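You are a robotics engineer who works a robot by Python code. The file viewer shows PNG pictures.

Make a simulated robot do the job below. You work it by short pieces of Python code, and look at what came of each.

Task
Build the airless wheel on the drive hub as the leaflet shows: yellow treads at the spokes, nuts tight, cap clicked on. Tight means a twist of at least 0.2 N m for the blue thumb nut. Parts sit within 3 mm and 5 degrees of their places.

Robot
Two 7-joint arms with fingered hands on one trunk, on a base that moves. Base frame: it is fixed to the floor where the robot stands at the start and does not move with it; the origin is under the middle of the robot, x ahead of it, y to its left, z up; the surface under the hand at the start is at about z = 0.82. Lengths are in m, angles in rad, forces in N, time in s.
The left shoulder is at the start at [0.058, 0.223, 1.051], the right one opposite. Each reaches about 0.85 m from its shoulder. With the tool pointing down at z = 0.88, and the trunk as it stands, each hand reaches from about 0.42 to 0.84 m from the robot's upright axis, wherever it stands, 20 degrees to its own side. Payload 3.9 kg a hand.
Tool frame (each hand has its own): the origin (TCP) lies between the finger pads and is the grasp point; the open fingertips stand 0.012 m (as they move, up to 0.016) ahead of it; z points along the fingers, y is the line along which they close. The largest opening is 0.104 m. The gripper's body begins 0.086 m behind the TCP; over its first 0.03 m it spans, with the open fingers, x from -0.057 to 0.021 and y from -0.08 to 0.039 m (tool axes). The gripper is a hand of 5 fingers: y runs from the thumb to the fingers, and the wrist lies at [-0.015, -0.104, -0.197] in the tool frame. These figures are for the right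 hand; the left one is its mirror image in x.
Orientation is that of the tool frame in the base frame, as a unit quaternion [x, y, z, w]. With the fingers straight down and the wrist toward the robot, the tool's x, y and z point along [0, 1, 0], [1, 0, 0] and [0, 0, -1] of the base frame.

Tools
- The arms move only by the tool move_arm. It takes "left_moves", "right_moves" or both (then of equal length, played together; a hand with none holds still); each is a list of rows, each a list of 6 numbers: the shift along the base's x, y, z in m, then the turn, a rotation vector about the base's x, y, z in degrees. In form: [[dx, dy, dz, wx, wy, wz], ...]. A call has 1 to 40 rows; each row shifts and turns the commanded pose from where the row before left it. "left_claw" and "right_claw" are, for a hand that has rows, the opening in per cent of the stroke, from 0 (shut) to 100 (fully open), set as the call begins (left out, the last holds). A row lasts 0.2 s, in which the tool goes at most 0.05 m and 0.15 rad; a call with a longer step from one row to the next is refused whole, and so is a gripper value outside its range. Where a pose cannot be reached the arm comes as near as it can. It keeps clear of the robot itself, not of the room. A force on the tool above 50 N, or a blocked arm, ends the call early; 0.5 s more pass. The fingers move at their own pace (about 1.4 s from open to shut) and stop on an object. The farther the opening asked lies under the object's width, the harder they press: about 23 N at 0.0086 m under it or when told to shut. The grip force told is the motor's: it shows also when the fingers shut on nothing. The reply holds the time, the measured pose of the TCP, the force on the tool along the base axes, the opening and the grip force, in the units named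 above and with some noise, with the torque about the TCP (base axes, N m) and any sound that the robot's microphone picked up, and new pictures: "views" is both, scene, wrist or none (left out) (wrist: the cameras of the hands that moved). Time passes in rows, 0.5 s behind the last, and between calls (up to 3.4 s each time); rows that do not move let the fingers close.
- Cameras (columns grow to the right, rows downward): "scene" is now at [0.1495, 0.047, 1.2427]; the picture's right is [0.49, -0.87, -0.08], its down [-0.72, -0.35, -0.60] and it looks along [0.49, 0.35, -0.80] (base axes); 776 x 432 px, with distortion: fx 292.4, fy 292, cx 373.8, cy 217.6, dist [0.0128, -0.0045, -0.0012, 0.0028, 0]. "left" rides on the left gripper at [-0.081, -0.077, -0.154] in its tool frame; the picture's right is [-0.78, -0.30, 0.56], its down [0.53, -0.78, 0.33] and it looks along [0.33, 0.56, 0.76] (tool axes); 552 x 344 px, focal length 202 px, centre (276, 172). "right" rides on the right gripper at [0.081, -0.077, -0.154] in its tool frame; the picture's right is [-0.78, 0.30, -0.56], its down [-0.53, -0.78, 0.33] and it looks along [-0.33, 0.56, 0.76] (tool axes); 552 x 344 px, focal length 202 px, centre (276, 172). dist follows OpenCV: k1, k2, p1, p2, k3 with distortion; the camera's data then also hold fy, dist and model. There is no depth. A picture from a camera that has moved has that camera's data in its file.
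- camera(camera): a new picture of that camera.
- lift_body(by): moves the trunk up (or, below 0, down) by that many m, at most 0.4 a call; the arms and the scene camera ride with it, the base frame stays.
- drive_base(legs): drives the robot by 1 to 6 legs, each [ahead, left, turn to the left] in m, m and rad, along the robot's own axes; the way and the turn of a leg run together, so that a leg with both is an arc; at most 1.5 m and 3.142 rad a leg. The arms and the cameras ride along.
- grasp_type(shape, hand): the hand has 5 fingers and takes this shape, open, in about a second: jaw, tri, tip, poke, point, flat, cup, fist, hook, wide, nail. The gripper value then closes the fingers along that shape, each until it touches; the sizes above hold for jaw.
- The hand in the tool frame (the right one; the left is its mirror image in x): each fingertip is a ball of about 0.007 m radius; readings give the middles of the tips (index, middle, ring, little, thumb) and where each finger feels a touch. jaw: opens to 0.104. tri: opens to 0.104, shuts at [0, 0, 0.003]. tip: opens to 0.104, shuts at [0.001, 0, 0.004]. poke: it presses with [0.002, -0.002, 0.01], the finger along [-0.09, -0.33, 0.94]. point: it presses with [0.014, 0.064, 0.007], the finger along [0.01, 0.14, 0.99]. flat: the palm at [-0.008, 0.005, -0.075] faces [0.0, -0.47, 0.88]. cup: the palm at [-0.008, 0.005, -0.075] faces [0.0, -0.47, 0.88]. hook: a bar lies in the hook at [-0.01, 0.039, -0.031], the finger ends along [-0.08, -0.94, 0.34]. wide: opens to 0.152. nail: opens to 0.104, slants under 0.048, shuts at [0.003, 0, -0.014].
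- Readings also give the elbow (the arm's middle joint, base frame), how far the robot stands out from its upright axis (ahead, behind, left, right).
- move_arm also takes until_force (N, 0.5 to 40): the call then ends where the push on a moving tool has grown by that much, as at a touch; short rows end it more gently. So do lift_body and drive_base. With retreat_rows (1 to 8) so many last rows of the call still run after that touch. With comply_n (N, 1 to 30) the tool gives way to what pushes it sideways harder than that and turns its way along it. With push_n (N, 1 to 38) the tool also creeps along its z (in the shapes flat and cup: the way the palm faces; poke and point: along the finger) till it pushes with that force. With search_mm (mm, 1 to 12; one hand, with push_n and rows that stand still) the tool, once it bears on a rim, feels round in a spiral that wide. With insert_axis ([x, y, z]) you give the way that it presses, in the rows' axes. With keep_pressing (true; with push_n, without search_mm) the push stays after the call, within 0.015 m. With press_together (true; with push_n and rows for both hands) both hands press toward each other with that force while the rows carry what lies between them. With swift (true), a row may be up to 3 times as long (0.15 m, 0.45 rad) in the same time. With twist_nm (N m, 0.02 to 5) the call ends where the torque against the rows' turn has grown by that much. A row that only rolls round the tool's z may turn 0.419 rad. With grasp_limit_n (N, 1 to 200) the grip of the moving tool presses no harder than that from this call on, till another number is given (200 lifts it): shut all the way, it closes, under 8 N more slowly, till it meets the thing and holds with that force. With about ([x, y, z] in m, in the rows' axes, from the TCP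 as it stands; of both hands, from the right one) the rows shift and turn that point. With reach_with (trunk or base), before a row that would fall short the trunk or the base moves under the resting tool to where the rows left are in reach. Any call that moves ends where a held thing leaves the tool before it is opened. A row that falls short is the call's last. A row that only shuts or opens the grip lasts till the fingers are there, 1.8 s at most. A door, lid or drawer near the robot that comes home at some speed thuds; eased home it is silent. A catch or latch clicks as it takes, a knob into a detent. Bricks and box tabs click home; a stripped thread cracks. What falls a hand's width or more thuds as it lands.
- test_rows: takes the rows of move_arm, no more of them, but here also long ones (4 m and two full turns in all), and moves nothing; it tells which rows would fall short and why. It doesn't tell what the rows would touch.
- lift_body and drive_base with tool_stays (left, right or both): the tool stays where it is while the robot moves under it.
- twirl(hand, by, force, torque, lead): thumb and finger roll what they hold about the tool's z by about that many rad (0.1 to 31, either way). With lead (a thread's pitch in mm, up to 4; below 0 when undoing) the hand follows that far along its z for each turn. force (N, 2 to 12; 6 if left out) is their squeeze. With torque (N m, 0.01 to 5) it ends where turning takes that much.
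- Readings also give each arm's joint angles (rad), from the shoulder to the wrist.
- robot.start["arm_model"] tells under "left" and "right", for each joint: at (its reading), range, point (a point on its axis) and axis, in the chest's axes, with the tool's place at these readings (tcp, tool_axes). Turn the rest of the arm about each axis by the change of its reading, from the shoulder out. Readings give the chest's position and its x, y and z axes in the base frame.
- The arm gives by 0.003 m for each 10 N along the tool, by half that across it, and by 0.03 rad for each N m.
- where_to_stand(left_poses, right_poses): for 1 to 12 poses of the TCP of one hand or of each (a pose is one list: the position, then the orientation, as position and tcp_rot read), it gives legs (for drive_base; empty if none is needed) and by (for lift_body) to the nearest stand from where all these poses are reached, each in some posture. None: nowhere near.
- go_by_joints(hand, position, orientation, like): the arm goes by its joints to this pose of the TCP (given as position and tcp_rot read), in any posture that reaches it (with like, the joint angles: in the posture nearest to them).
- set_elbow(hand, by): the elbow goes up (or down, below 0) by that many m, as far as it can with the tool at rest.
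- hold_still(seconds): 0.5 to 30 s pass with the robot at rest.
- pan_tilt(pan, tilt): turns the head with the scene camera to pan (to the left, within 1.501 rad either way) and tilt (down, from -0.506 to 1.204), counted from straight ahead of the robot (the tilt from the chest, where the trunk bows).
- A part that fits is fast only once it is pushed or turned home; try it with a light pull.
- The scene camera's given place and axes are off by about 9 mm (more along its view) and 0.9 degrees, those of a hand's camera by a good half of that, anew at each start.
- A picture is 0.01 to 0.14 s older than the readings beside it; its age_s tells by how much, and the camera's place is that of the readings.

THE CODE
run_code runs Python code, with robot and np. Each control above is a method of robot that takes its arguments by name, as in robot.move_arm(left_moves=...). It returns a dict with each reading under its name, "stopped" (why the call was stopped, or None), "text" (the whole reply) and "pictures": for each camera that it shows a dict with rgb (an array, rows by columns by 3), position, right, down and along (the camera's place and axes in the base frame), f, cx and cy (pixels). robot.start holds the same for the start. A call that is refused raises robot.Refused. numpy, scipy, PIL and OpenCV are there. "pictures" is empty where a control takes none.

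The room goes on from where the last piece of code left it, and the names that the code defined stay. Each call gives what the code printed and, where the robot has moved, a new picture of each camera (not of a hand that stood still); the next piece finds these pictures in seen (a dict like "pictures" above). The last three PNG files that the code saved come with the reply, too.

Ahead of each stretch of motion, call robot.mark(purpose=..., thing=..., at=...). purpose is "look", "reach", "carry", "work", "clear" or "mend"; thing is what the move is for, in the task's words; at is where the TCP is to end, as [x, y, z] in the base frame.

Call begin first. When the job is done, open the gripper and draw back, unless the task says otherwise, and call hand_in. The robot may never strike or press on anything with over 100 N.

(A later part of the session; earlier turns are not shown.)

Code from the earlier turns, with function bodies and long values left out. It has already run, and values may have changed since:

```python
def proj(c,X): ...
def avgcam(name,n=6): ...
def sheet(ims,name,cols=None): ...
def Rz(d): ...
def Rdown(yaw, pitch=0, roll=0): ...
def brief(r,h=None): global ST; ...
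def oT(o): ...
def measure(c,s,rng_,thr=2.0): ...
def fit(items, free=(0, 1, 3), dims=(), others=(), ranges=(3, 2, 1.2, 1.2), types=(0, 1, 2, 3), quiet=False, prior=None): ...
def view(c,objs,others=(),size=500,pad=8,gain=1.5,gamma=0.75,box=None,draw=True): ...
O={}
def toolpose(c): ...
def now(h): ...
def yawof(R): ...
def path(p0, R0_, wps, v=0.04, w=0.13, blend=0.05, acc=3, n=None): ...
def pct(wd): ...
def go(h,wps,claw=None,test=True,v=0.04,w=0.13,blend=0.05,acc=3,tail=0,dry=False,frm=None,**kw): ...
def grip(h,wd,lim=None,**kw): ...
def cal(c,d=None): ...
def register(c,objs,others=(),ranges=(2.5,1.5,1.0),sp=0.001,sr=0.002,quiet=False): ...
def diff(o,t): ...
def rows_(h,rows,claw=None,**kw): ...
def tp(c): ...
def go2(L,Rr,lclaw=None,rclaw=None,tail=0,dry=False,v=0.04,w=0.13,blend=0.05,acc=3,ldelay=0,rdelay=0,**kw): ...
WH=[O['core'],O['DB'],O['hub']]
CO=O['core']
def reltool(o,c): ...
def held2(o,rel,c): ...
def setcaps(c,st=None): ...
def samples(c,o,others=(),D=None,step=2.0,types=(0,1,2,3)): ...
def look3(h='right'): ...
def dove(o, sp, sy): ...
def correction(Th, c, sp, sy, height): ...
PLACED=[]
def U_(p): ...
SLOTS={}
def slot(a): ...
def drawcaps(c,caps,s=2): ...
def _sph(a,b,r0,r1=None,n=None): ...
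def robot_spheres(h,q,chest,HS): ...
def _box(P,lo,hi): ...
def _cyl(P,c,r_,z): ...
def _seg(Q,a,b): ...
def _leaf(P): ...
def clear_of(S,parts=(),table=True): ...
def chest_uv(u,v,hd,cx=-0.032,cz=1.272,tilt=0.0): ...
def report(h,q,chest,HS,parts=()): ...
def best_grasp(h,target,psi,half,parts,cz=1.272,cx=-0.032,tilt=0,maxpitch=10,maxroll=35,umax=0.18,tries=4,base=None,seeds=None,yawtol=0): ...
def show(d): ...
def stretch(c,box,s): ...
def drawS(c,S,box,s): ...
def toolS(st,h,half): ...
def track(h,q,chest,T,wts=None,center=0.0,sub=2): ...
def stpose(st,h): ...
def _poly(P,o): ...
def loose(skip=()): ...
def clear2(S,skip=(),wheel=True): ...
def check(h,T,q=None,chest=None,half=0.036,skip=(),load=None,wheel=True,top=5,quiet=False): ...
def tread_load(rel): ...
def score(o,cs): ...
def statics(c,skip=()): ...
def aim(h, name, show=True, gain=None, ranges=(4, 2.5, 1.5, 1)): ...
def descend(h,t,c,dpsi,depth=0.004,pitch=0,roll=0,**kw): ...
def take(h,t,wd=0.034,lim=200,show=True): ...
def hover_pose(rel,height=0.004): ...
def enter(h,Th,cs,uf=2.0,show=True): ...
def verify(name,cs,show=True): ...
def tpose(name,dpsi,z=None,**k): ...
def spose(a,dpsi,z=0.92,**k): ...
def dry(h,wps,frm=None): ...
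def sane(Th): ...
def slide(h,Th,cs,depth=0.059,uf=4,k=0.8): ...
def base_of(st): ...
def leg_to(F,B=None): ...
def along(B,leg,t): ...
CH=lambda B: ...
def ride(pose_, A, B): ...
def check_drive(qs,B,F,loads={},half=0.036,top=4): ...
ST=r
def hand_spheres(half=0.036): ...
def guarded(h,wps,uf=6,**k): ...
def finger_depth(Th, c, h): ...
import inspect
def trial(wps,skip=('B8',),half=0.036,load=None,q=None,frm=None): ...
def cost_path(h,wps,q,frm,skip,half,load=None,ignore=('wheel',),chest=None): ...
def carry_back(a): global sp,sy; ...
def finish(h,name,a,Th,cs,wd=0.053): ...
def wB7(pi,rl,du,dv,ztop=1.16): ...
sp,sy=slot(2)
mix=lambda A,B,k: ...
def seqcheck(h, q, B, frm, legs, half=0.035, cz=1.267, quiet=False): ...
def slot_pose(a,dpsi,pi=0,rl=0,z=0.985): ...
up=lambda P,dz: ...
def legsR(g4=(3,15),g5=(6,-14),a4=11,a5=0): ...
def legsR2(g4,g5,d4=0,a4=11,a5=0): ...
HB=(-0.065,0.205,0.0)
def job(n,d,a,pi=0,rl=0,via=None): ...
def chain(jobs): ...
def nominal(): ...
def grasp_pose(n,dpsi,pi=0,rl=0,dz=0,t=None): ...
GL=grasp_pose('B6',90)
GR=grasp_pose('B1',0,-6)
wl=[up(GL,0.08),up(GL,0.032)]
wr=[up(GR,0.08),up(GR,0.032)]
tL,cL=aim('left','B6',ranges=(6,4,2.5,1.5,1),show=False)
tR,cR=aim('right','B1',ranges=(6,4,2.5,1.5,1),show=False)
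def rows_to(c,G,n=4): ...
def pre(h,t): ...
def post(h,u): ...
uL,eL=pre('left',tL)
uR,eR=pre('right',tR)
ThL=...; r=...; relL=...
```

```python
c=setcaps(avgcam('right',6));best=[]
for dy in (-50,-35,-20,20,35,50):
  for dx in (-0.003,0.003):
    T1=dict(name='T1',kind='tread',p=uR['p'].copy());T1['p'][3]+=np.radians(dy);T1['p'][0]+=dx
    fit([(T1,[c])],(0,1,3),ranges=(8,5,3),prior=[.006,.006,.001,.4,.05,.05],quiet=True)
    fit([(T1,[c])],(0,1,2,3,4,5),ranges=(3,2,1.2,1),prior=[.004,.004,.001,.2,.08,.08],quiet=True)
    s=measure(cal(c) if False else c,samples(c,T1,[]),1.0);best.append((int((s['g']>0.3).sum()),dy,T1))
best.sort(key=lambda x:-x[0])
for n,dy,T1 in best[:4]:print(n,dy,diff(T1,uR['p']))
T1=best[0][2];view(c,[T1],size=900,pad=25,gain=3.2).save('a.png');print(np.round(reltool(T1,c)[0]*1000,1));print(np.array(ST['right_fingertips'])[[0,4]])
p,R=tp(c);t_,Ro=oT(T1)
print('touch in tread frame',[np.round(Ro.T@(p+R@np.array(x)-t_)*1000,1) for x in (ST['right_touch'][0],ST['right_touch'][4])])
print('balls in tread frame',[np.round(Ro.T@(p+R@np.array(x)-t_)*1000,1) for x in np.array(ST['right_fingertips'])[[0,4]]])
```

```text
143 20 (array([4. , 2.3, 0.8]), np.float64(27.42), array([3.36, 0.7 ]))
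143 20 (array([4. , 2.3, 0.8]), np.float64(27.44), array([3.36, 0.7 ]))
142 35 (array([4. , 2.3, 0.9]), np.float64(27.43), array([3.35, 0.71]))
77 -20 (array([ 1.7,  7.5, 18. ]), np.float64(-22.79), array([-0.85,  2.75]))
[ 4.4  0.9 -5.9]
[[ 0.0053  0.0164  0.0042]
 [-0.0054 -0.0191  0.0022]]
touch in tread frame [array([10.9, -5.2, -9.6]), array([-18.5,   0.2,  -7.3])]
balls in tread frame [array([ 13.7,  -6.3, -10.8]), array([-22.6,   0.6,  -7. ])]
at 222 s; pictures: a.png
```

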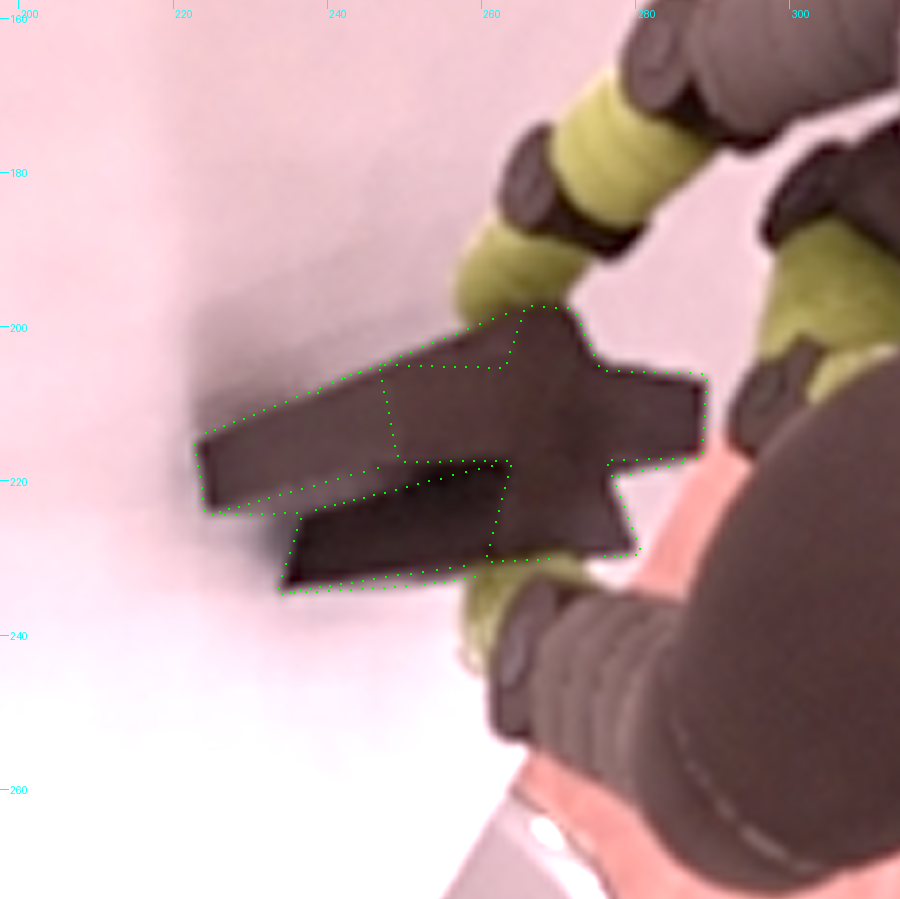

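```python
robot.mark(purpose='mend',thing='black tread',at=[float(x) for x in now('right')[0]])
r=rows_('right',[[0]*6]*3,claw=0.0195,grasp_limit_n=6);print(np.array(r['right_fingertips'])[[0,4]])
def refit(h,T0,yaws=(0,),show=True):
    c=setcaps(avgcam(h,5));best=[]
    for dy in yaws:
        T1=dict(name='Th',kind=T0['kind'],p=T0['p'].copy());T1['p'][3]+=np.radians(dy)
        fit([(T1,[c])],(0,1,3),ranges=(8,5,3),prior=[.006,.006,.001,.4,.05,.05],quiet=True)
        fit([(T1,[c])],(0,1,2,3,4,5),ranges=(3,2,1.2,1),prior=[.004,.004,.001,.2,.08,.08],quiet=True)
        s=measure(c,samples(c,T1,[]),1.0);best.append((int((s['g']>0.3).sum()),dy,T1))
    best.sort(key=lambda x:-x[0]);T1=best[0][2];rel=reltool(T1,c)
    print('edges',best[0][0],'in tool',np.round(rel[0]*1000,1),'yaw-hand',round((np.degrees(T1['p'][3])-yawof(tp(c)[1])+180)%360-180,1),'tilt',np.round(np.degrees(T1['p'][4:]),1))
    if show:view(c,[T1],size=700,pad=25,gain=3.2).save('a.png')
    return T1,rel,c
ThR,relR,c=refit('right',T1,(0,-14,-27))
```

```text
t 223.2 stopped None base [-0.0961, 0.1992, 0.13] chest [-0.1243, 0.1966, 1.2682]
right p [0.2698, 0.108, 0.8733] F [0.1, -0.7, 0.0] M [-0.04, -0.04, 0.02] w 0.0233 gf 6.7 q [1.435, 0.393, -2.058, 1.923, -1.986, 1.655, -0.141]
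   left_mean force : [-0.22, 0.07, -0.02]
   left_touch : [[-0.001, 0.0218, 0.0038], None, None, None, [-0.0015, -0.0208, 0.0034]]
   right_mean force : [0.26, -0.18, 0.42]
   right_touch : [[0.0008, 0.0144, 0.0049], None, None, None, [0.0012, -0.0163, 0.0022]]
   right joints allow a turn about the tool's z of : [3.665, -1.222]
  at [0.2707 0.1103 0.8722] yaw -69.46 tilt [5.76 2.03]
[[ 0.      0.0179  0.0035]
 [ 0.0006 -0.0212  0.0039]]
edges 120 in tool [ 0.1  2.  -4.5] yaw-hand -2.7 tilt [2.9 0.7]
at 223 s; pictures: scene, a.png
```

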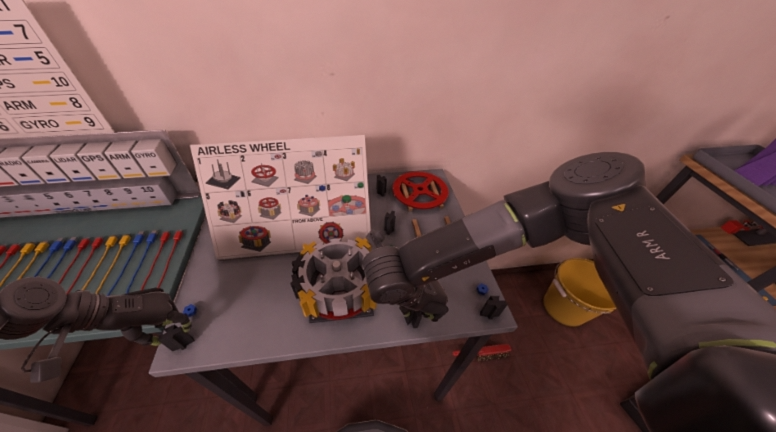

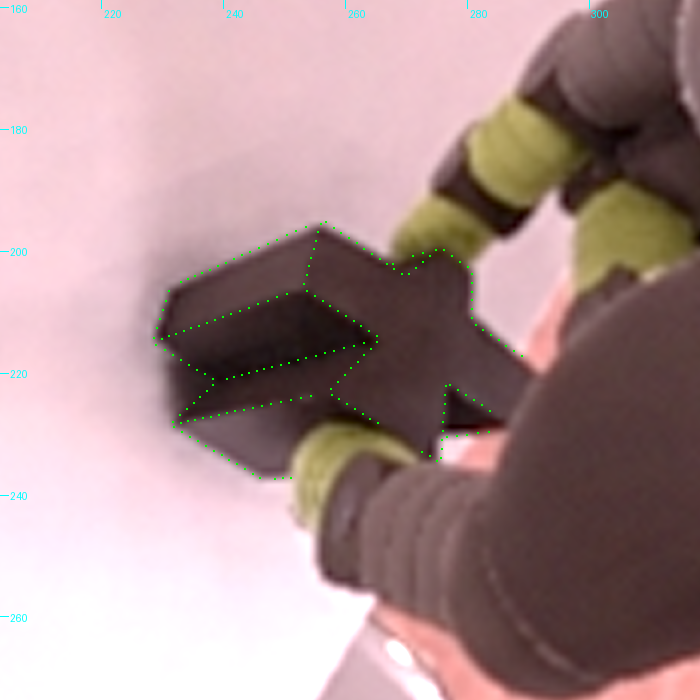

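```python
def carry_wps(h,rel,a,lift=0.125,height=0.004,via=None,out=0.0):
    global sp,sy
    sp,sy=slot(a);p0,R0=now(h);pt,Rt=hover_pose(rel,height);z=max(p0[2]+lift,pt[2]+0.03)
    w=[(np.array([p0[0],p0[1],z]),mix(R0,Rt,0.1))]+([(np.array(via),mix(R0,Rt,0.55))] if via is not None else [])+[(np.array([pt[0],pt[1],pt[2]+0.032]),Rt),(pt,Rt)]
    w.insert(0,(p0+[0,0,0.02],R0));return w
w=carry_wps('right',relR,11,via=[0.37,0.17,1.02]);rows,T=path(*now('right'),w,blend=0.03);check('right',T,skip=('B1','B6'),load=tread_load(relR),half=0.02,top=7)
robot.mark(purpose='carry',thing='black tread',at=[float(x) for x in w[-1][0]-[0,0,0.045]])
r=go('right',w,blend=0.03,tail=1)
def assess(Th,rel,h='right',static=None,show=True,name='a.png'):
    cs=look3(h);static=static or WH+PLACED;c=cs[0];c['dv']=np.zeros(6)
    Th=held2(Th,rel,c)
    fit([(Th,[c])],(0,1,2,3,4,5),ranges=(3,2,1.2),quiet=True,prior=[.002,.002,.0007,.08,.04,.04]);rel=reltool(Th,c)
    register(c,static,[Th],ranges=(5,3.5,2.5,1.5,1),sp=0.002,sr=0.003,quiet=True);Th=held2(Th,rel,c)
    fit([(Th,[c])],(0,1,2,3,4,5),others=static,ranges=(2,1.2,1),quiet=True,prior=[.002,.002,.0007,.08,.04,.04]);print('own',dove(Th,sp,sy),'in tool',np.round(reltool(Th,c)[0]*1000,1))
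    use=[c]
    for k in cs[1:]:
        if len(samples(k,O['core'],static+[Th])['u'])>60: 
            register(k,static,[Th],ranges=(4,2.5,1.5,1),sp=0.002,sr=0.003,quiet=True)
            if len(samples(k,Th,static)['u'])>25:use.append(k)
    if len(use)>1:
        fit([(Th,use)],(0,1,2,3,4,5),others=static,ranges=(1.5,1,1),prior=[.003,.003,.001,.1,.05,.05]);print('all',[c['name'] for c in use],dove(Th,sp,sy))
    if show:
        ims=[]
        for c in cs:
            t,R=oT(Th);m=t-R[:,2]*0.04;u=proj(cal(c),m);k=0.08*c['f']/max(0.05,(m-c['position'])@c['along'])
            if 0<u[0]<c['rgb'].shape[1] and -10<u[1]<c['rgb'].shape[0] and (m-c['position'])@c['along']>0.05:ims.append(view(c,[Th]+static,size=520,box=(u[0]-k,u[1]-k,u[0]+k,u[1]+k),gain=2.2))
        sheet(ims,name)
    return Th,cs
ThR,cs=assess(ThR,relR,'right');print(sane(ThR))
```

```text
check right [(-18, 'load-wheel', 15), (25, 'tip-wheel', 15), (39, 'tip-table', 0), (40, 'hand-wheel', 1), (60, 'hand-table', 0), (76, 'load-leaflet', 15), (81, 'hand-B2', 2)] ikerr 0.0 q_end [ 1.65  0.17 -1.94  1.48 -2.09  1.25 -1.43] margin 0.2 j 6
t 226.8 stopped None base [-0.0961, 0.1992, 0.13] chest [-0.1229, 0.1964, 1.267]
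right p [0.4292, 0.271, 0.9834] F [0.1, -0.4, -0.5] M [0.0, -0.01, 0.02] w 0.0227 gf 5.8 q [1.669, 0.169, -1.96, 1.492, -2.068, 1.236, -1.429]
   left_touch : [[-0.0007, 0.0217, 0.0036], None, None, None, [-0.0004, -0.0211, 0.0025]]
   right_touch : [[0.0001, 0.0131, 0.0043], None, None, None, [-0.0013, -0.0156, 0.0029]]
   right joints allow a turn about the tool's z of : [1.396, -1.047]
  at [0.431  0.2699 0.9812] err mm [ 0.4 -2.7 -1.8] rot err [-0.22  0.17  0.13] rows 16
own (array([-0.  , -5.06,  3.42]), array([-1.63,  1.49,  2.15])) in tool [-1.1  2.6 -2.9]
Th [0.4333 0.2705 0.9888] [-4.72 -1.87  1.5 ] res [(121, 0.21), (46, 0.36), (67, 0.61)]
all ['right', 'scene', 'left'] (array([-0.62, -4.46,  5.72]), array([-2.01,  1.3 ,  2.56]))
True
at 227 s; pictures: scene, right, a.png
```

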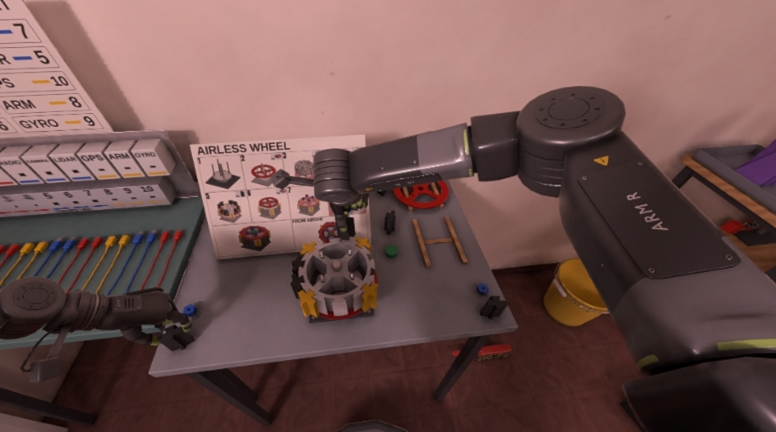

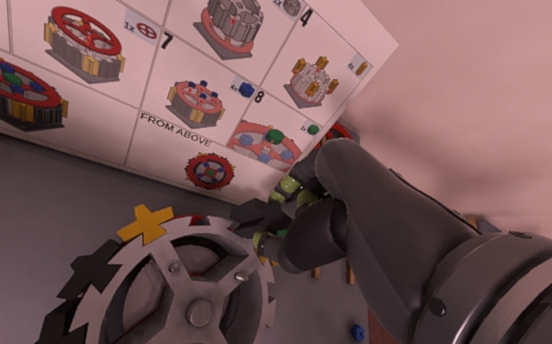

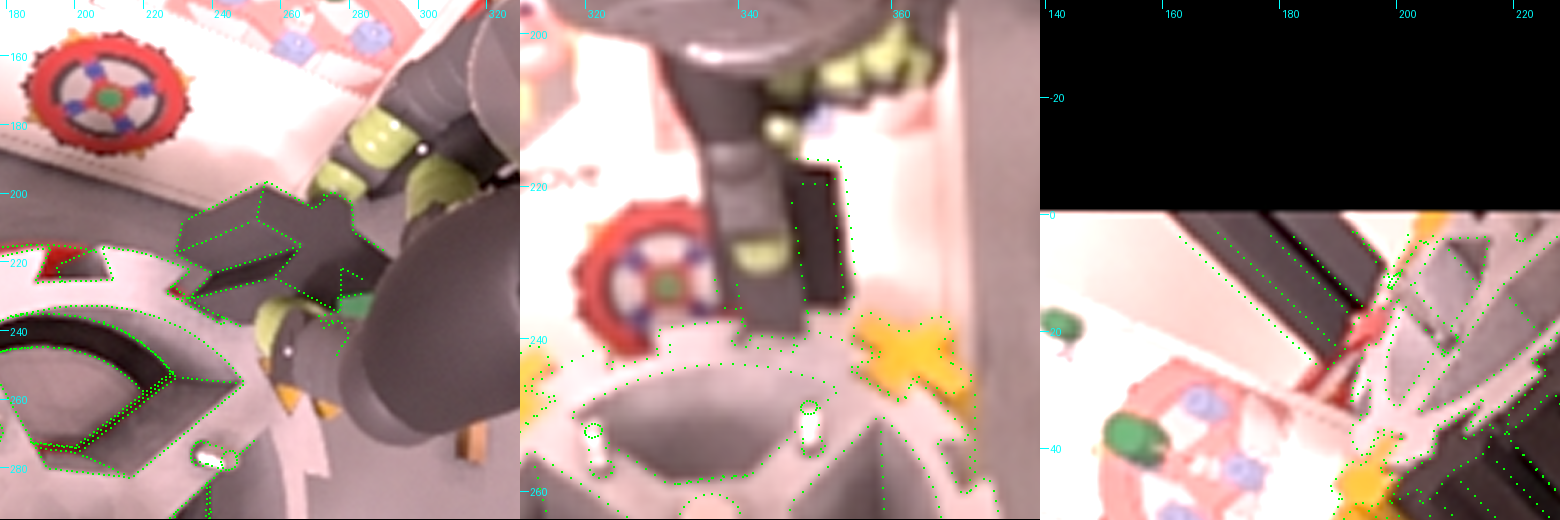

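```python
src=inspect.getsource(assess).replace("if len(samples(k,O['core'],static+[Th])['u'])>60: ","if k['name']=='scene' and len(samples(k,O['core'],static+[Th])['u'])>60: ");exec(src)
ThR,cs=assess(ThR,relR,'right',show=False);relR=reltool(ThR,cs[0])
row=correction(ThR,cs[0],sp,sy,0.003);print(row)
r=rows_('right',[row/2,row/2,[0]*6])
ThR,cs=assess(ThR,relR,'right')
```

```text
own (array([ 0.08, -5.04,  3.28]), array([-1.6 ,  1.46,  2.19])) in tool [-1.1  2.6 -2.9]
Th [0.433  0.271  0.9895] [-4.96 -1.91  1.15] res [(126, 0.21), (43, 0.24)]
all ['right', 'scene'] (array([-0.65, -3.95,  6.28]), array([-2.03,  0.94,  2.32]))
[ 0.      0.0017 -0.0031  1.8908 -1.1925 -2.3219]
t 227.8 stopped None base [-0.0961, 0.1992, 0.13] chest [-0.1229, 0.1964, 1.267]
right p [0.4303, 0.2724, 0.9808] F [-0.1, 0.6, 0.5] M [0.01, -0.02, 0.01] w 0.0227 gf 6.7 q [1.658, 0.175, -1.962, 1.511, -2.107, 1.236, -1.349]
   left_touch : [[-0.0009, 0.0221, 0.0039], None, None, None, [-0.0009, -0.0207, 0.0029]]
   right_touch : [[0.0007, 0.0129, 0.0044], None, None, None, [-0.0012, -0.0157, 0.0025]]
   right joints allow a turn about the tool's z of : [1.396, -1.047]
  at [0.4306 0.2717 0.9805] yaw -6.81 tilt [1.94 1.92]
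own (array([ 0.94, -1.26, -0.8 ]), array([ 0.21,  0.37, -0.05])) in tool [-1.2  2.7 -2.7]
Th [0.4338 0.2713 0.9835] [-7.15  0.24  0.33] res [(124, 0.2), (45, 0.6)]
all ['right', 'scene'] (array([ 0.65, -0.88,  0.19]), array([0.2 , 0.36, 0.13]))
at 228 s; pictures: scene, a.png
```

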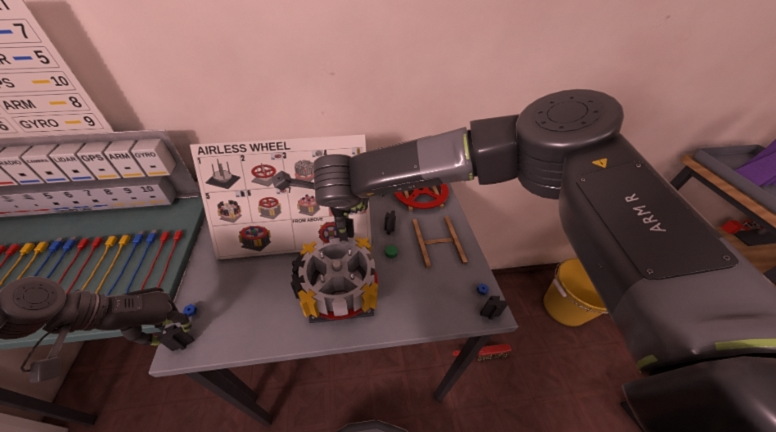

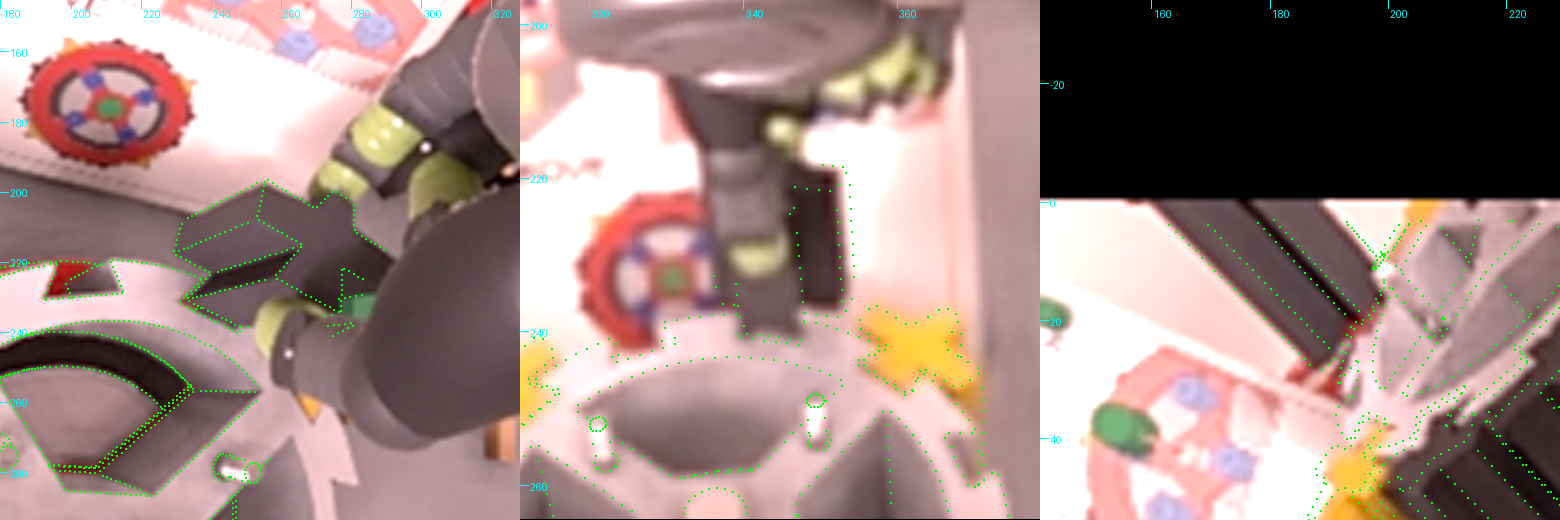

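```python
ThR,cs=enter('right',ThR,cs)
if dove(ThR,sp,sy)[0][2]<-5: cs=finish('right','B1',11,ThR,cs,wd=0.040)
```

```text
row [-0.0008  0.0012  0.0017 -0.2394 -0.3284 -0.1318]
t 230.1 stopped None base [-0.0961, 0.1992, 0.13] chest [-0.1228, 0.1963, 1.267]
right p [0.4286, 0.2745, 0.972] F [0.0, -0.3, 0.0] M [0.0, 0.05, 0.01] w 0.0227 gf 5.6 q [1.642, 0.166, -1.972, 1.504, -2.124, 1.232, -1.337]
   left_touch : [[-0.0009, 0.0229, 0.0043], None, None, None, [-0.0002, -0.0212, 0.0026]]
   right_touch : [[-0.0001, 0.0133, 0.0051], None, None, None, [-0.0011, -0.0158, 0.0025]]
   right joints allow a turn about the tool's z of : [1.396, -1.047]
  at [0.4304 0.273  0.9711] yaw -6.78 tilt [1.63 1.69]
own (array([ -0.51,  -0.87, -10.08]), array([ 0.56,  0.46, -0.33])) in tool [-1.5  2.9 -2. ]
Th [0.4328 0.2709 0.973 ] [-7.52  0.69  0.52] res [(100, 0.15), (30, 0.57)]
all ['right', 'scene'] (array([ -0.49,  -0.95, -10.27]), array([ 0.62,  0.6 , -0.24]))
t 232.3 stopped None base [-0.0961, 0.1992, 0.13] chest [-0.1227, 0.1963, 1.267]
right p [0.4303, 0.2753, 0.9388] F [1.5, -0.3, 0.3] M [-0.02, 0.01, 0.0] w 0.0238 gf 6.1 q [1.581, 0.145, -2.004, 1.463, -2.176, 1.196, -1.309]
   left_touch : [[-0.001, 0.0211, 0.0027], None, None, None, [-0.0007, -0.021, 0.0025]]
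   right_touch : [[0.0001, 0.0141, 0.0036], None, None, None, [-0.0005, -0.0148, 0.0023]]
   right joints allow a turn about the tool's z of : [1.396, -1.047]
  at [0.4306 0.2751 0.9381] yaw -6.83 tilt [1.64 1.73]
 sank 33.1 of 33.1
t 233.8 stopped None base [-0.0961, 0.1992, 0.13] chest [-0.123, 0.1963, 1.267]
right p [0.4299, 0.2756, 0.9386] F [-1.1, -0.9, 0.5] M [0.03, 0.01, 0.04] w 0.041 gf 0.1 q [1.581, 0.143, -2.004, 1.461, -2.176, 1.196, -1.309]
   left_mean force : [0.05, -0.07, 0.3]
   left_touch : [[0.0, 0.0223, 0.0041], None, None, None, [-0.0009, -0.0213, 0.0029]]
   right_mean force : [0.31, -0.03, -0.06]
   right joints allow a turn about the tool's z of : [1.396, -1.047]
[[-0.0001  0.0271  0.0042]
 [-0.0089 -0.004  -0.0478]
 [ 0.0005 -0.0269  0.0023]]
[]
B1 slot 11 radial, along, top over core (mm) [ 0.9  1.2 -0.9] yaw 1.2 ['right', 'left']
at 234 s; pictures: scene, right, left, a.png
```

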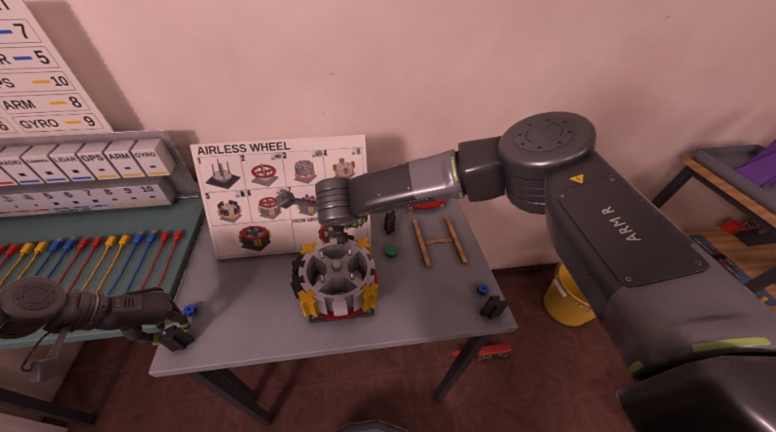

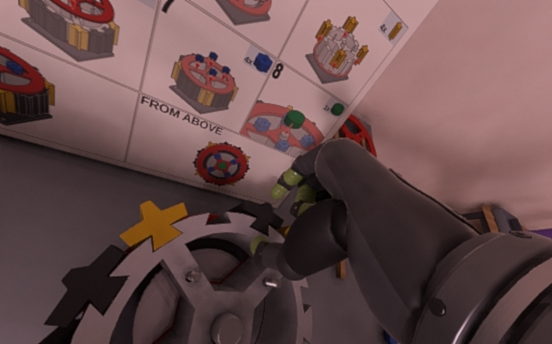

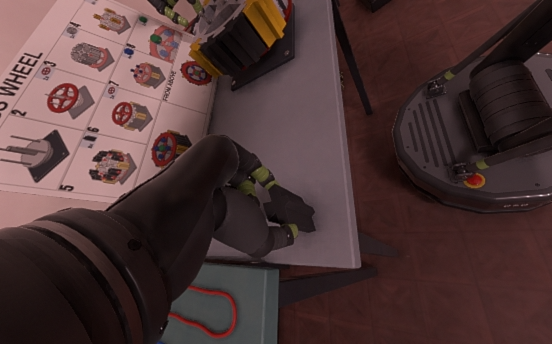

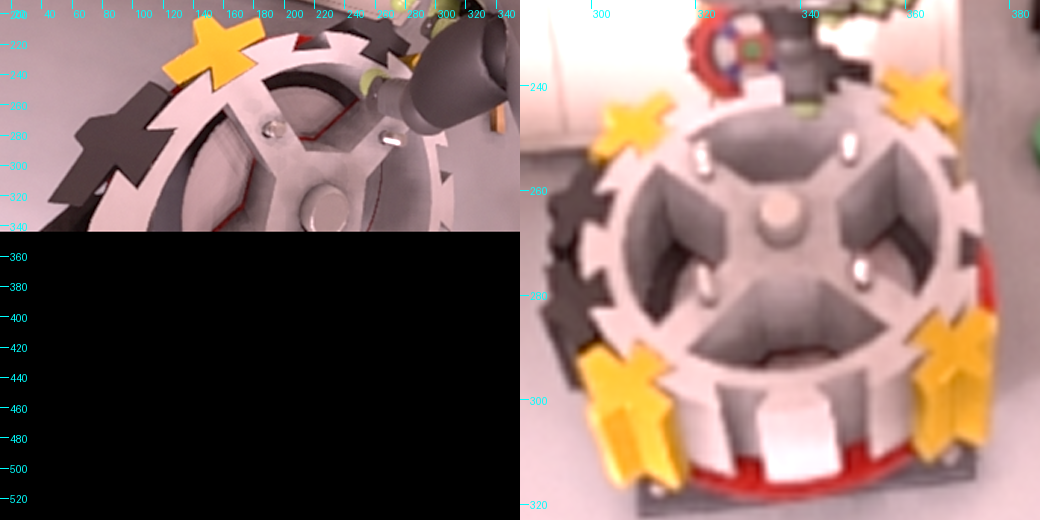

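```python
nominal()
pR,RR=now('right');G=grasp_pose('B2',90,-8)
wr=[(pR+[0,0,0.055],RR),(np.array([0.37,0.08,1.0]),Rdown(-45,-4)),up(G,0.085),up(G,0.032)]
wl=carry_wps('left',relL,5,lift=0.11)
rows,T=path(*now('right'),wr,blend=0.03);o,Q,E=check('right',T,skip=('B2','B6'))
seqcheck('right',Q[-1],base_of(ST),wr[-1],chain([('B2',90,6,-8),('B3',90,9)]))
rows,T=path(*now('left'),wl,blend=0.03);check('left',T,skip=('B6',),load=tread_load(relL),half=0.026)
go2(wl,wr,ldelay=3,blend=0.03,tail=1,dry=True)
```

```text
check right [(-18, 'tip-wheel', 0), (2, 'hand-wheel', 0), (55, 'hand-leaflet', 0), (55, 'tip-leaflet', 0), (71, 'tip-table', 16)] ikerr 0.0 q_end [ 1.57  0.95 -2.1   2.05 -1.97  1.6  -0.24] margin 0.31 j 6
   toB2 0.0 0.3 6 0.08 [(39, 'tip-table', 7), (56, 'tip-N1', 7)] [ 1.5   0.92 -2.12  1.99 -2.02  1.54 -0.22]
   B2>6 0.0 0.19 6 0.12 [(39, 'tip-table', 0), (56, 'tip-N1', 0)] [ 1.54  0.03 -1.92  1.71 -1.72  1.74 -0.13]
   toB3 0.0 0.2 6 0.18 [(35, 'hand-leaflet', 15), (35, 'tip-leaflet', 15)] [ 1.44  0.21 -2.07  1.01 -2.15  0.98 -1.48]
   B3>9 0.0 0.44 5 0.15 [(35, 'hand-leaflet', 0), (35, 'tip-leaflet', 0)] [ 1.64  0.49 -2.1   1.89 -2.42  0.94 -1.58]
 check left [(-18, 'load-wheel', 15), (29, 'tip-wheel', 15), (40, 'load-N2', 0), (43, 'tip-table', 0), (48, 'hand-wheel', 15)] ikerr 0.0 q_end [ 1.54  0.71 -1.81  1.9   1.97 -0.83 -0.9 ] margin 0.49 j 4
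19 gap 0.27146664548636695 every row is in reach
left fingertips at the last pose, as now bent (base frame): [[0.247, 0.274, 0.981], [0.259, 0.302, 1.037], [0.275, 0.302, 1.046], [0.287, 0.301, 1.051], [0.254, 0.322, 0.981]]
right fingertips at the last pose, as now bent (base frame): [[0.289, -0.099, 0.9], [0.28, -0.076, 0.956], [0.264, -0.074, 0.964], [0.253, -0.072, 0.97], [0.289, -0.046, 0.909]]
at 234 s; pictures: scene
```

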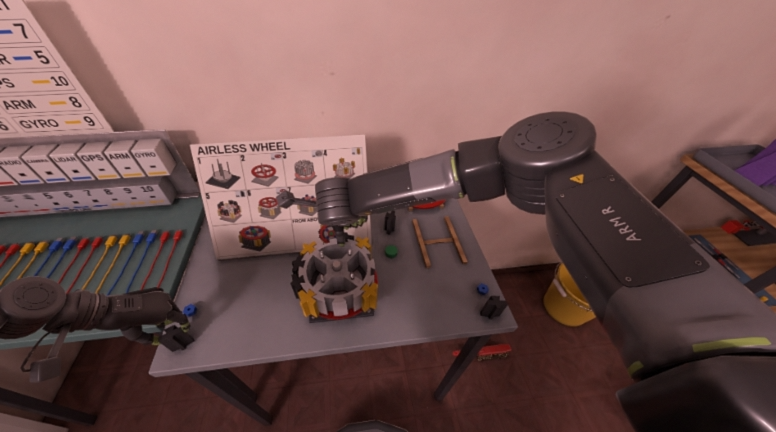

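```python
robot.mark(purpose='carry',thing='black tread',at=[float(x) for x in wl[-1][0]-[0,0,0.045]])
r=go2(wl,wr,rclaw=0.056,ldelay=2,blend=0.03,tail=1)
ThL,cs=assess(ThL,relL,'left');print(sane(ThL))
```

```text
t 238.8 stopped None base [-0.0961, 0.1992, 0.13] chest [-0.1235, 0.1937, 1.2729]
left p [0.2508, 0.2985, 0.9852] F [0.1, 0.0, -0.7] M [0.02, 0.0, -0.01] w 0.0331 gf 2.9 q [1.534, 0.703, -1.82, 1.892, 1.96, -0.815, -0.897]
right p [0.2893, -0.0722, 0.9078] F [-0.1, -0.2, -1.2] M [-0.01, 0.04, -0.01] w 0.0551 gf 0.0 q [1.557, 0.944, -2.094, 2.04, -1.974, 1.599, -0.248]
   left_touch : [[0.0004, 0.0219, 0.004], None, None, None, [-0.0013, -0.0201, 0.0032]]
   left joints allow a turn about the tool's z of : [2.618, -0.349]
   right joints allow a turn about the tool's z of : [3.665, -1.92]
   left err mm [-0.6 -1.2 -0.2] rot [-0.03 -0.23  0.09]
   right err mm [ 0.6 -0.4 -0.8] rot [-0.27  0.23  0.14]
own (array([ 0.99, -0.55,  7.42]), array([ 0.8 ,  1.21, -1.68])) in tool [-2.4  2.1 -1.7]
Th [0.2496 0.2976 0.9906] [171.08  -0.86  -1.09] res [(126, 0.17), (74, 0.22)]
all ['left', 'scene'] (array([ 1.05, -0.65,  7.45]), array([ 0.7 ,  1.2 , -1.63]))
True
at 239 s; pictures: scene, right, left, a.png
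```

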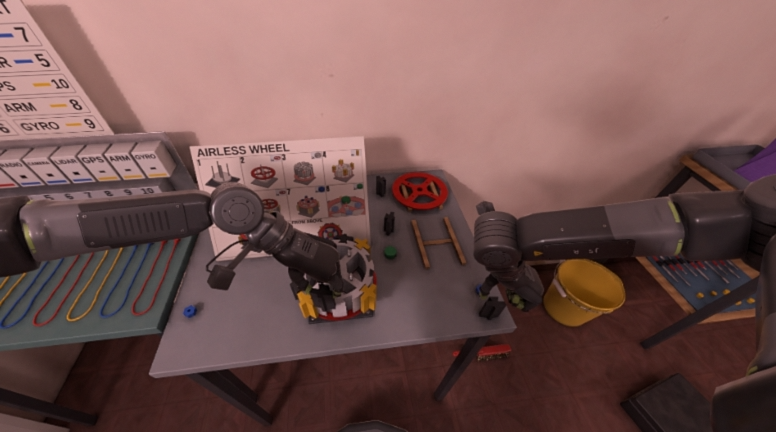

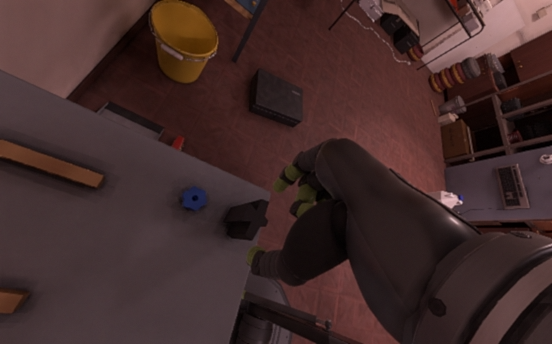

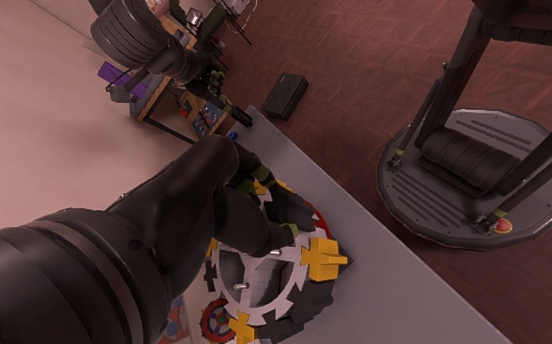

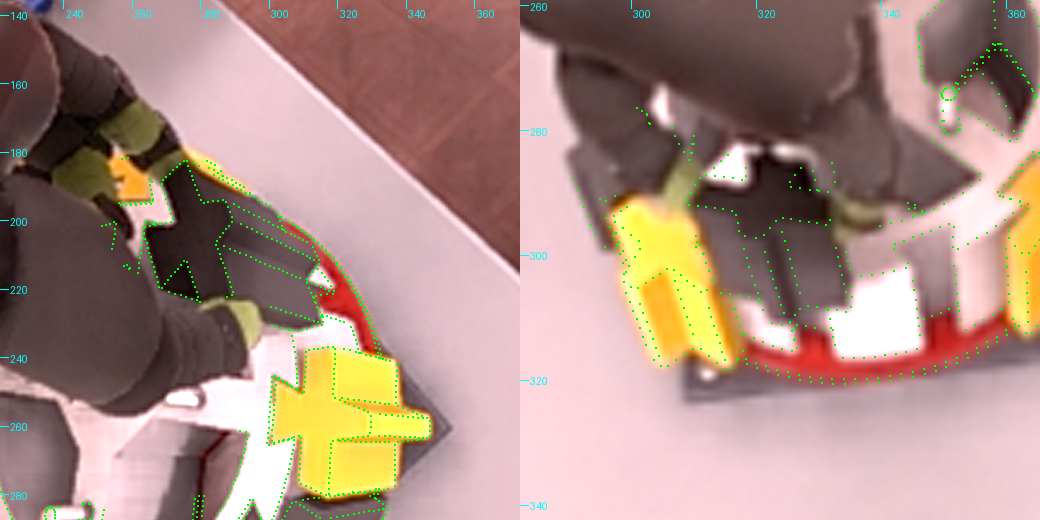

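```python
def enter(h,Th,cs,uf=2.0,show=True,**kw):
    row=correction(Th,cs[0],sp,sy,min(0.0022,dove(Th,sp,sy)[0][2]/1000) if dove(Th,sp,sy)[0][2]>1.5 else 0.0018);rel=reltool(Th,cs[0]);print(' row',row)
    r=rows_(h,[row,[0,0,-0.0005,0,0,0]]+[[0,0,-0.001,0,0,0]]*4+[[0,0,-0.002,0,0,0]]*3,until_force=uf,**kw)
    return assess(Th,rel,h,show=show)
ThL,cs=enter('left',ThL,cs,claw=0.029,grasp_limit_n=7)
if dove(ThL,sp,sy)[0][2]<-5: cs=finish('left','B6',5,ThL,cs)
```

```text
row [ 0.002  -0.0018 -0.005   0.8438  1.1038  1.6295]
t 241.0 stopped None base [-0.0961, 0.1992, 0.13] chest [-0.1235, 0.1933, 1.2729]
left p [0.2529, 0.2952, 0.9689] F [-0.1, 0.4, 0.0] M [-0.05, -0.01, -0.03] w 0.0314 gf 6.1 q [1.515, 0.684, -1.84, 1.871, 1.932, -0.796, -0.857]
   left_touch : [[-0.0004, 0.0211, 0.004], None, None, None, [0.0, -0.0202, 0.0031]]
   left joints allow a turn about the tool's z of : [2.618, -0.349]
  at [0.2511 0.2948 0.9698] yaw -95.97 tilt [-0.24  0.19]
own (array([-0.95, -0.08, -7.98]), array([0.63, 2.18, 0.09])) in tool [-3.1  1.2 -2.4]
Th [0.2504 0.2966 0.9751] [172.87  -0.82  -2.04] res [(128, 0.16), (78, 0.19)]
all ['left', 'scene'] (array([-0.86, -0.21, -7.88]), array([0.56, 2.13, 0.16]))
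t 243.4 stopped None base [-0.0961, 0.1992, 0.13] chest [-0.1236, 0.1933, 1.2729]
left p [0.2543, 0.2944, 0.9352] F [-0.1, -0.4, 0.8] M [0.04, 0.0, 0.01] w 0.0314 gf 6.0 q [1.435, 0.656, -1.847, 1.808, 1.909, -0.775, -0.911]
   left_touch : [[0.0008, 0.0213, 0.0038], None, None, None, [-0.0002, -0.0209, 0.0031]]
   left joints allow a turn about the tool's z of : [2.618, -0.349]
  at [0.2531 0.2944 0.9357] yaw -96.26 tilt [-0.26  0.73]
 sank 34.1 of 34.6
t 245.1 stopped None base [-0.0961, 0.1992, 0.13] chest [-0.1239, 0.1934, 1.2729]
left p [0.2528, 0.2968, 0.9351] F [-0.1, 0.1, 4.7] M [0.17, -0.01, -0.02] w 0.0536 gf 0.0 q [1.44, 0.654, -1.848, 1.81, 1.906, -0.778, -0.904]
   left_mean force : [0.11, -0.61, 2.1]
   left_touch : [None, None, None, None, [-0.0007, -0.0411, 0.0108]]
   right_mean force : [-0.21, -0.1, -0.06]
   left joints allow a turn about the tool's z of : [2.618, -0.349]
[[-0.0005  0.0328  0.0037]
 [ 0.0083 -0.004  -0.0471]
 [-0.0001 -0.0362  0.0026]]
[]
B6 slot 5 radial, along, top over core (mm) [-0.   0.9  2. ] yaw 2.6 ['left', 'scene']
at 245 s; pictures: scene, left, a.png
```

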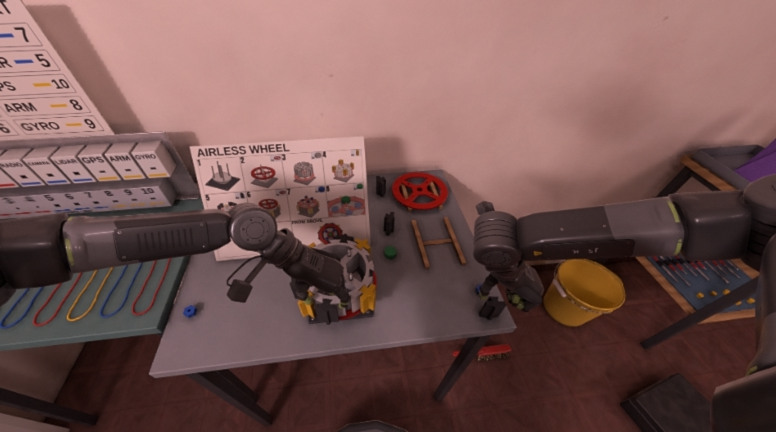

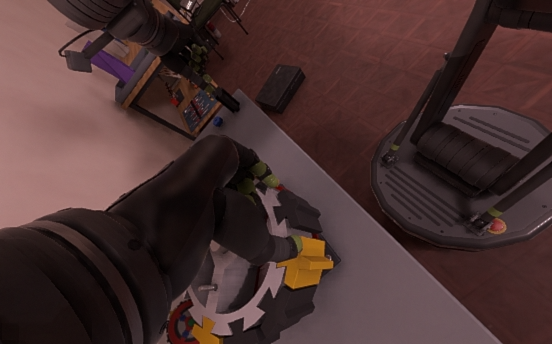

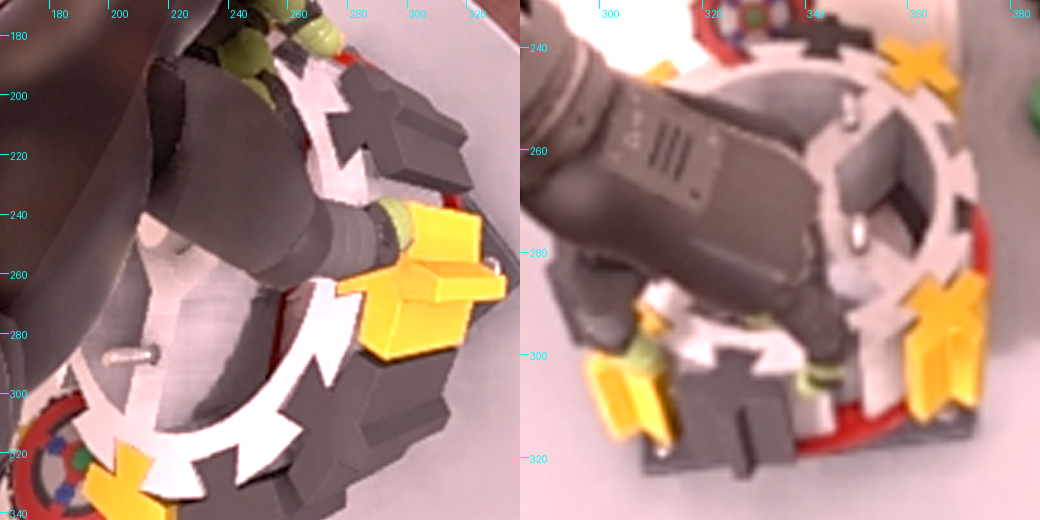

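```python
src=inspect.getsource(finish).replace('-fd-0.002','-fd-0.004');exec(src)
tR,cR=aim('right','B2',ranges=(6,4,2.5,1.5,1),show=False)
pL,RL=now('left');wl=[(pL+[0,0,0.05],RL),(np.array([0.135,0.44,1.03]),Rdown(-100))]
a,_=path(pL,RL,wl,blend=0.03);G=grasp_pose('B2',90,-8,t=tR,dz=-0.001);G=(G[0]+Rz(np.degrees(tR['p'][3]))@[0.0007,0,0],G[1])
b_=rows_to(cR,G);b_+=[[0.]*6]*(len(a)-len(b_));a+=[[0.]*6]*(len(b_)-len(a))
print(robot.test_rows(left_moves=a,right_moves=b_)['text'].split('\n')[0])
robot.mark(purpose='reach',thing='black tread',at=[float(x) for x in G[0]])
r=robot.move_arm(left_moves=a,right_moves=b_);brief(r)
uR,eR=pre('right',tR)
if abs(eR[0])<0.0025 and abs(eR[1])<0.005:
    grip('right',0.029,lim=8);ThR,relR,IR=post('right',uR)
    cs=look3('left');verify('B6',cs);verify('B1',cs);nominal();sheet([IR,view(cs[1],[O['core']],size=600,pad=18,gain=2.2,draw=False)],'a.png')
```

```text
B2 [ 0.2885 -0.0731  0.8762] [179.58   0.     0.  ] res [(126, 0.16)]
  seen minus map (array([-1.2, -0.9, -3. ]), np.float64(-0.29)) in tool [-1.7  4.6 29.8]
every row is in reach
t 248.1 stopped None base [-0.0961, 0.1992, 0.13] chest [-0.1241, 0.1948, 1.2724]
left p [0.1365, 0.4402, 1.0269] F [0.8, 1.0, 0.6] M [0.0, 0.0, 0.01] w 0.0519 gf 0.0 q [1.623, 1.304, -1.806, 2.239, 2.054, -1.075, -1.131]
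right p [0.2865, -0.0728, 0.8722] F [0.7, -0.1, -0.7] M [-0.02, -0.02, -0.03] w 0.0551 gf 0.0 q [1.482, 0.915, -2.124, 1.983, -2.026, 1.531, -0.22]
   left joints allow a turn about the tool's z of : [2.967, -0.698]
   right joints allow a turn about the tool's z of : [3.665, -1.222]
   right before closing, part in tool [ 2.  -1.4 -4.2]
t 249.2 stopped None base [-0.0961, 0.1992, 0.13] chest [-0.1241, 0.1949, 1.2724]
right p [0.2864, -0.073, 0.8721] F [0.1, 0.0, -0.5] M [-0.03, -0.02, 0.01] w 0.0413 gf 7.7 q [1.482, 0.915, -2.124, 1.983, -2.026, 1.531, -0.22]
   left_mean force : [-0.04, 0.07, 0.05]
   right_mean force : [0.01, -0.15, 0.05]
   right_touch : [[-0.0014, 0.0228, 0.0035], None, None, None, [-0.0008, -0.0232, 0.0013]]
   right joints allow a turn about the tool's z of : [3.665, -1.222]
[[-0.0004  0.0271  0.0039]
 [-0.0091 -0.0027 -0.0518]
 [ 0.0001 -0.0287  0.0022]]
Th [ 0.2867 -0.0745  0.8771] [180.43   0.82  -0.94] res [(135, 0.15)]
  moved by (array([-0.6, -2. ,  0.4]), np.float64(0.83), array([ 0.82, -0.94])) in tool [ 1.5  0.5 -4.9]
B6 slot 5 radial, along, top over core (mm) [1.1 1.6 3.2] yaw 5.1 ['scene']
B1 slot 11 radial, along, top over core (mm) [-0.2  0.4 -1.2] yaw -0.1 ['scene']
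at 249 s; pictures: scene, right, left, a.png
```

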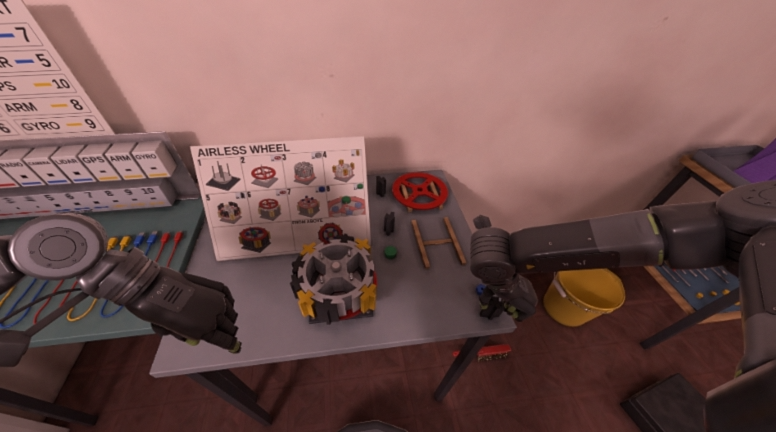

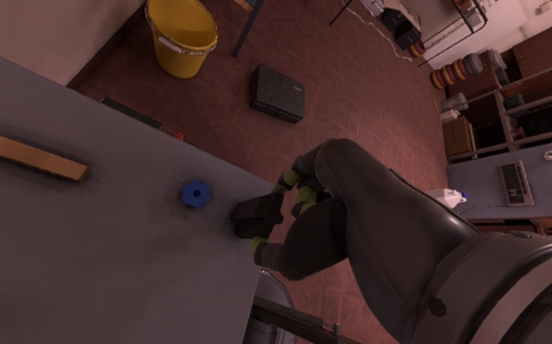

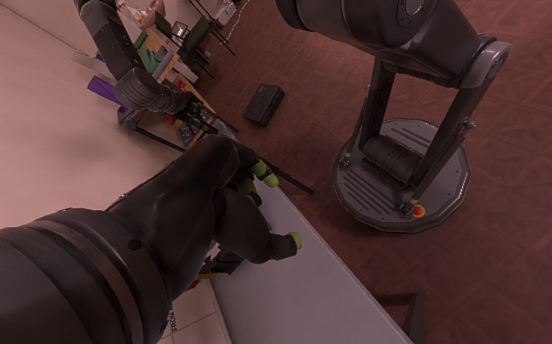

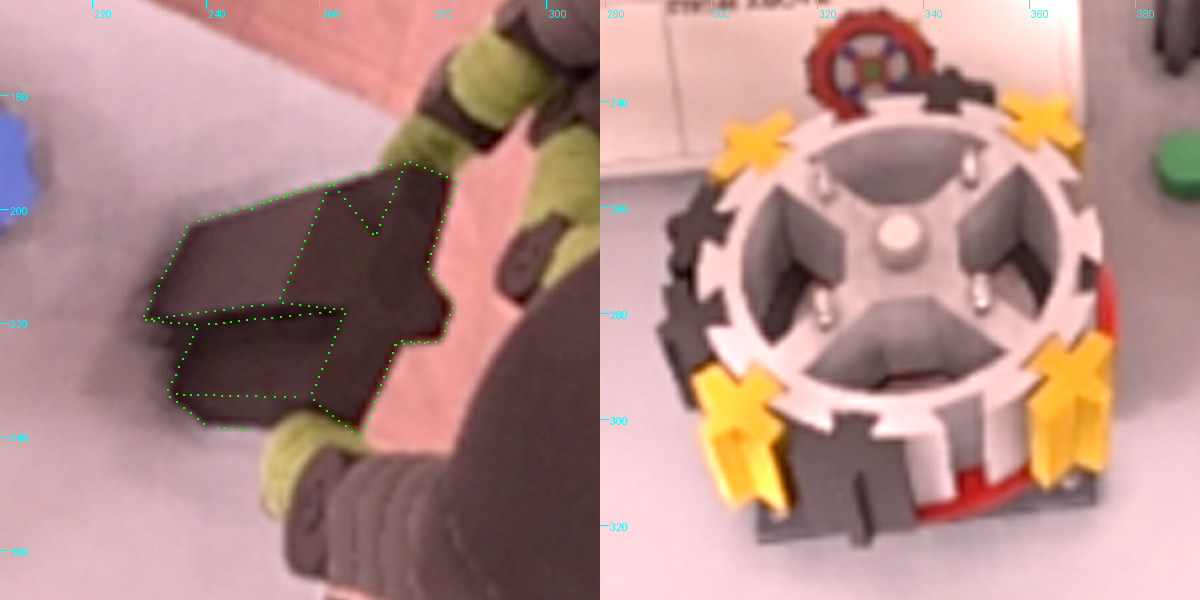

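```python
w=carry_wps('right',relR,6,lift=0.11);rows,T=path(*now('right'),w,blend=0.03);check('right',T,skip=('B2',),load=tread_load(relR),half=0.026,top=6)
robot.mark(purpose='carry',thing='black tread',at=[float(x) for x in w[-1][0]-[0,0,0.045]])
r=go('right',w,blend=0.03,tail=1)
ThR,cs=assess(ThR,relR,'right');print(sane(ThR))
t=dict(O['B6']);t['p']=O['B6']['p'].copy();fit([(t,cs[:2])],(2,),others=WH+[x for x in PLACED if x is not O['B6']]+[ThR],ranges=(3,2,1));print('B6 top over core',round((t['p'][2]-CO['p'][2])*1000,1))
```

```text
check right [(-18, 'load-wheel', 15), (23, 'tip-wheel', 15), (30, 'load-N1', 0), (38, 'tip-table', 0), (44, 'hand-wheel', 15), (55, 'tip-N1', 0)] ikerr 0.0 q_end [ 1.6   0.02 -1.86  1.71 -1.63  1.81 -0.13] margin 0.16 j 6
t 253.6 stopped None base [-0.0961, 0.1992, 0.13] chest [-0.1229, 0.1973, 1.2681]
right p [0.2572, 0.25, 0.9845] F [0.0, -0.3, 0.4] M [0.04, 0.0, 0.0] w 0.0399 gf 7.9 q [1.696, 0.007, -1.936, 1.728, -1.553, 1.712, -0.131]
   right_touch : [[-0.0012, 0.023, 0.005], None, None, None, [-0.0005, -0.0228, 0.0023]]
   right joints allow a turn about the tool's z of : [3.665, -3.142]
  at [0.2573 0.2503 0.9842] err mm [1.2 1.1 1.5] rot err [ 0.23 -0.26  0.03] rows 16
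own (array([-0.59,  0.46,  5.2 ]), array([ 0.17, -2.31,  0.45])) in tool [ 2.   0.1 -4.7]
Th [0.261  0.25   0.9898] [-157.04   -1.07    2.13] res [(138, 0.19), (55, 0.16)]
all ['right', 'scene'] (array([-0.86,  0.22,  5.99]), array([ 0.16, -2.38,  0.25]))
True
B6 [0.2516 0.2957 0.9241] [172.71   0.     0.  ] res [(68, 0.48), (67, 0.42)]
B6 top over core -0.6
at 254 s; pictures: scene, right, a.png
```

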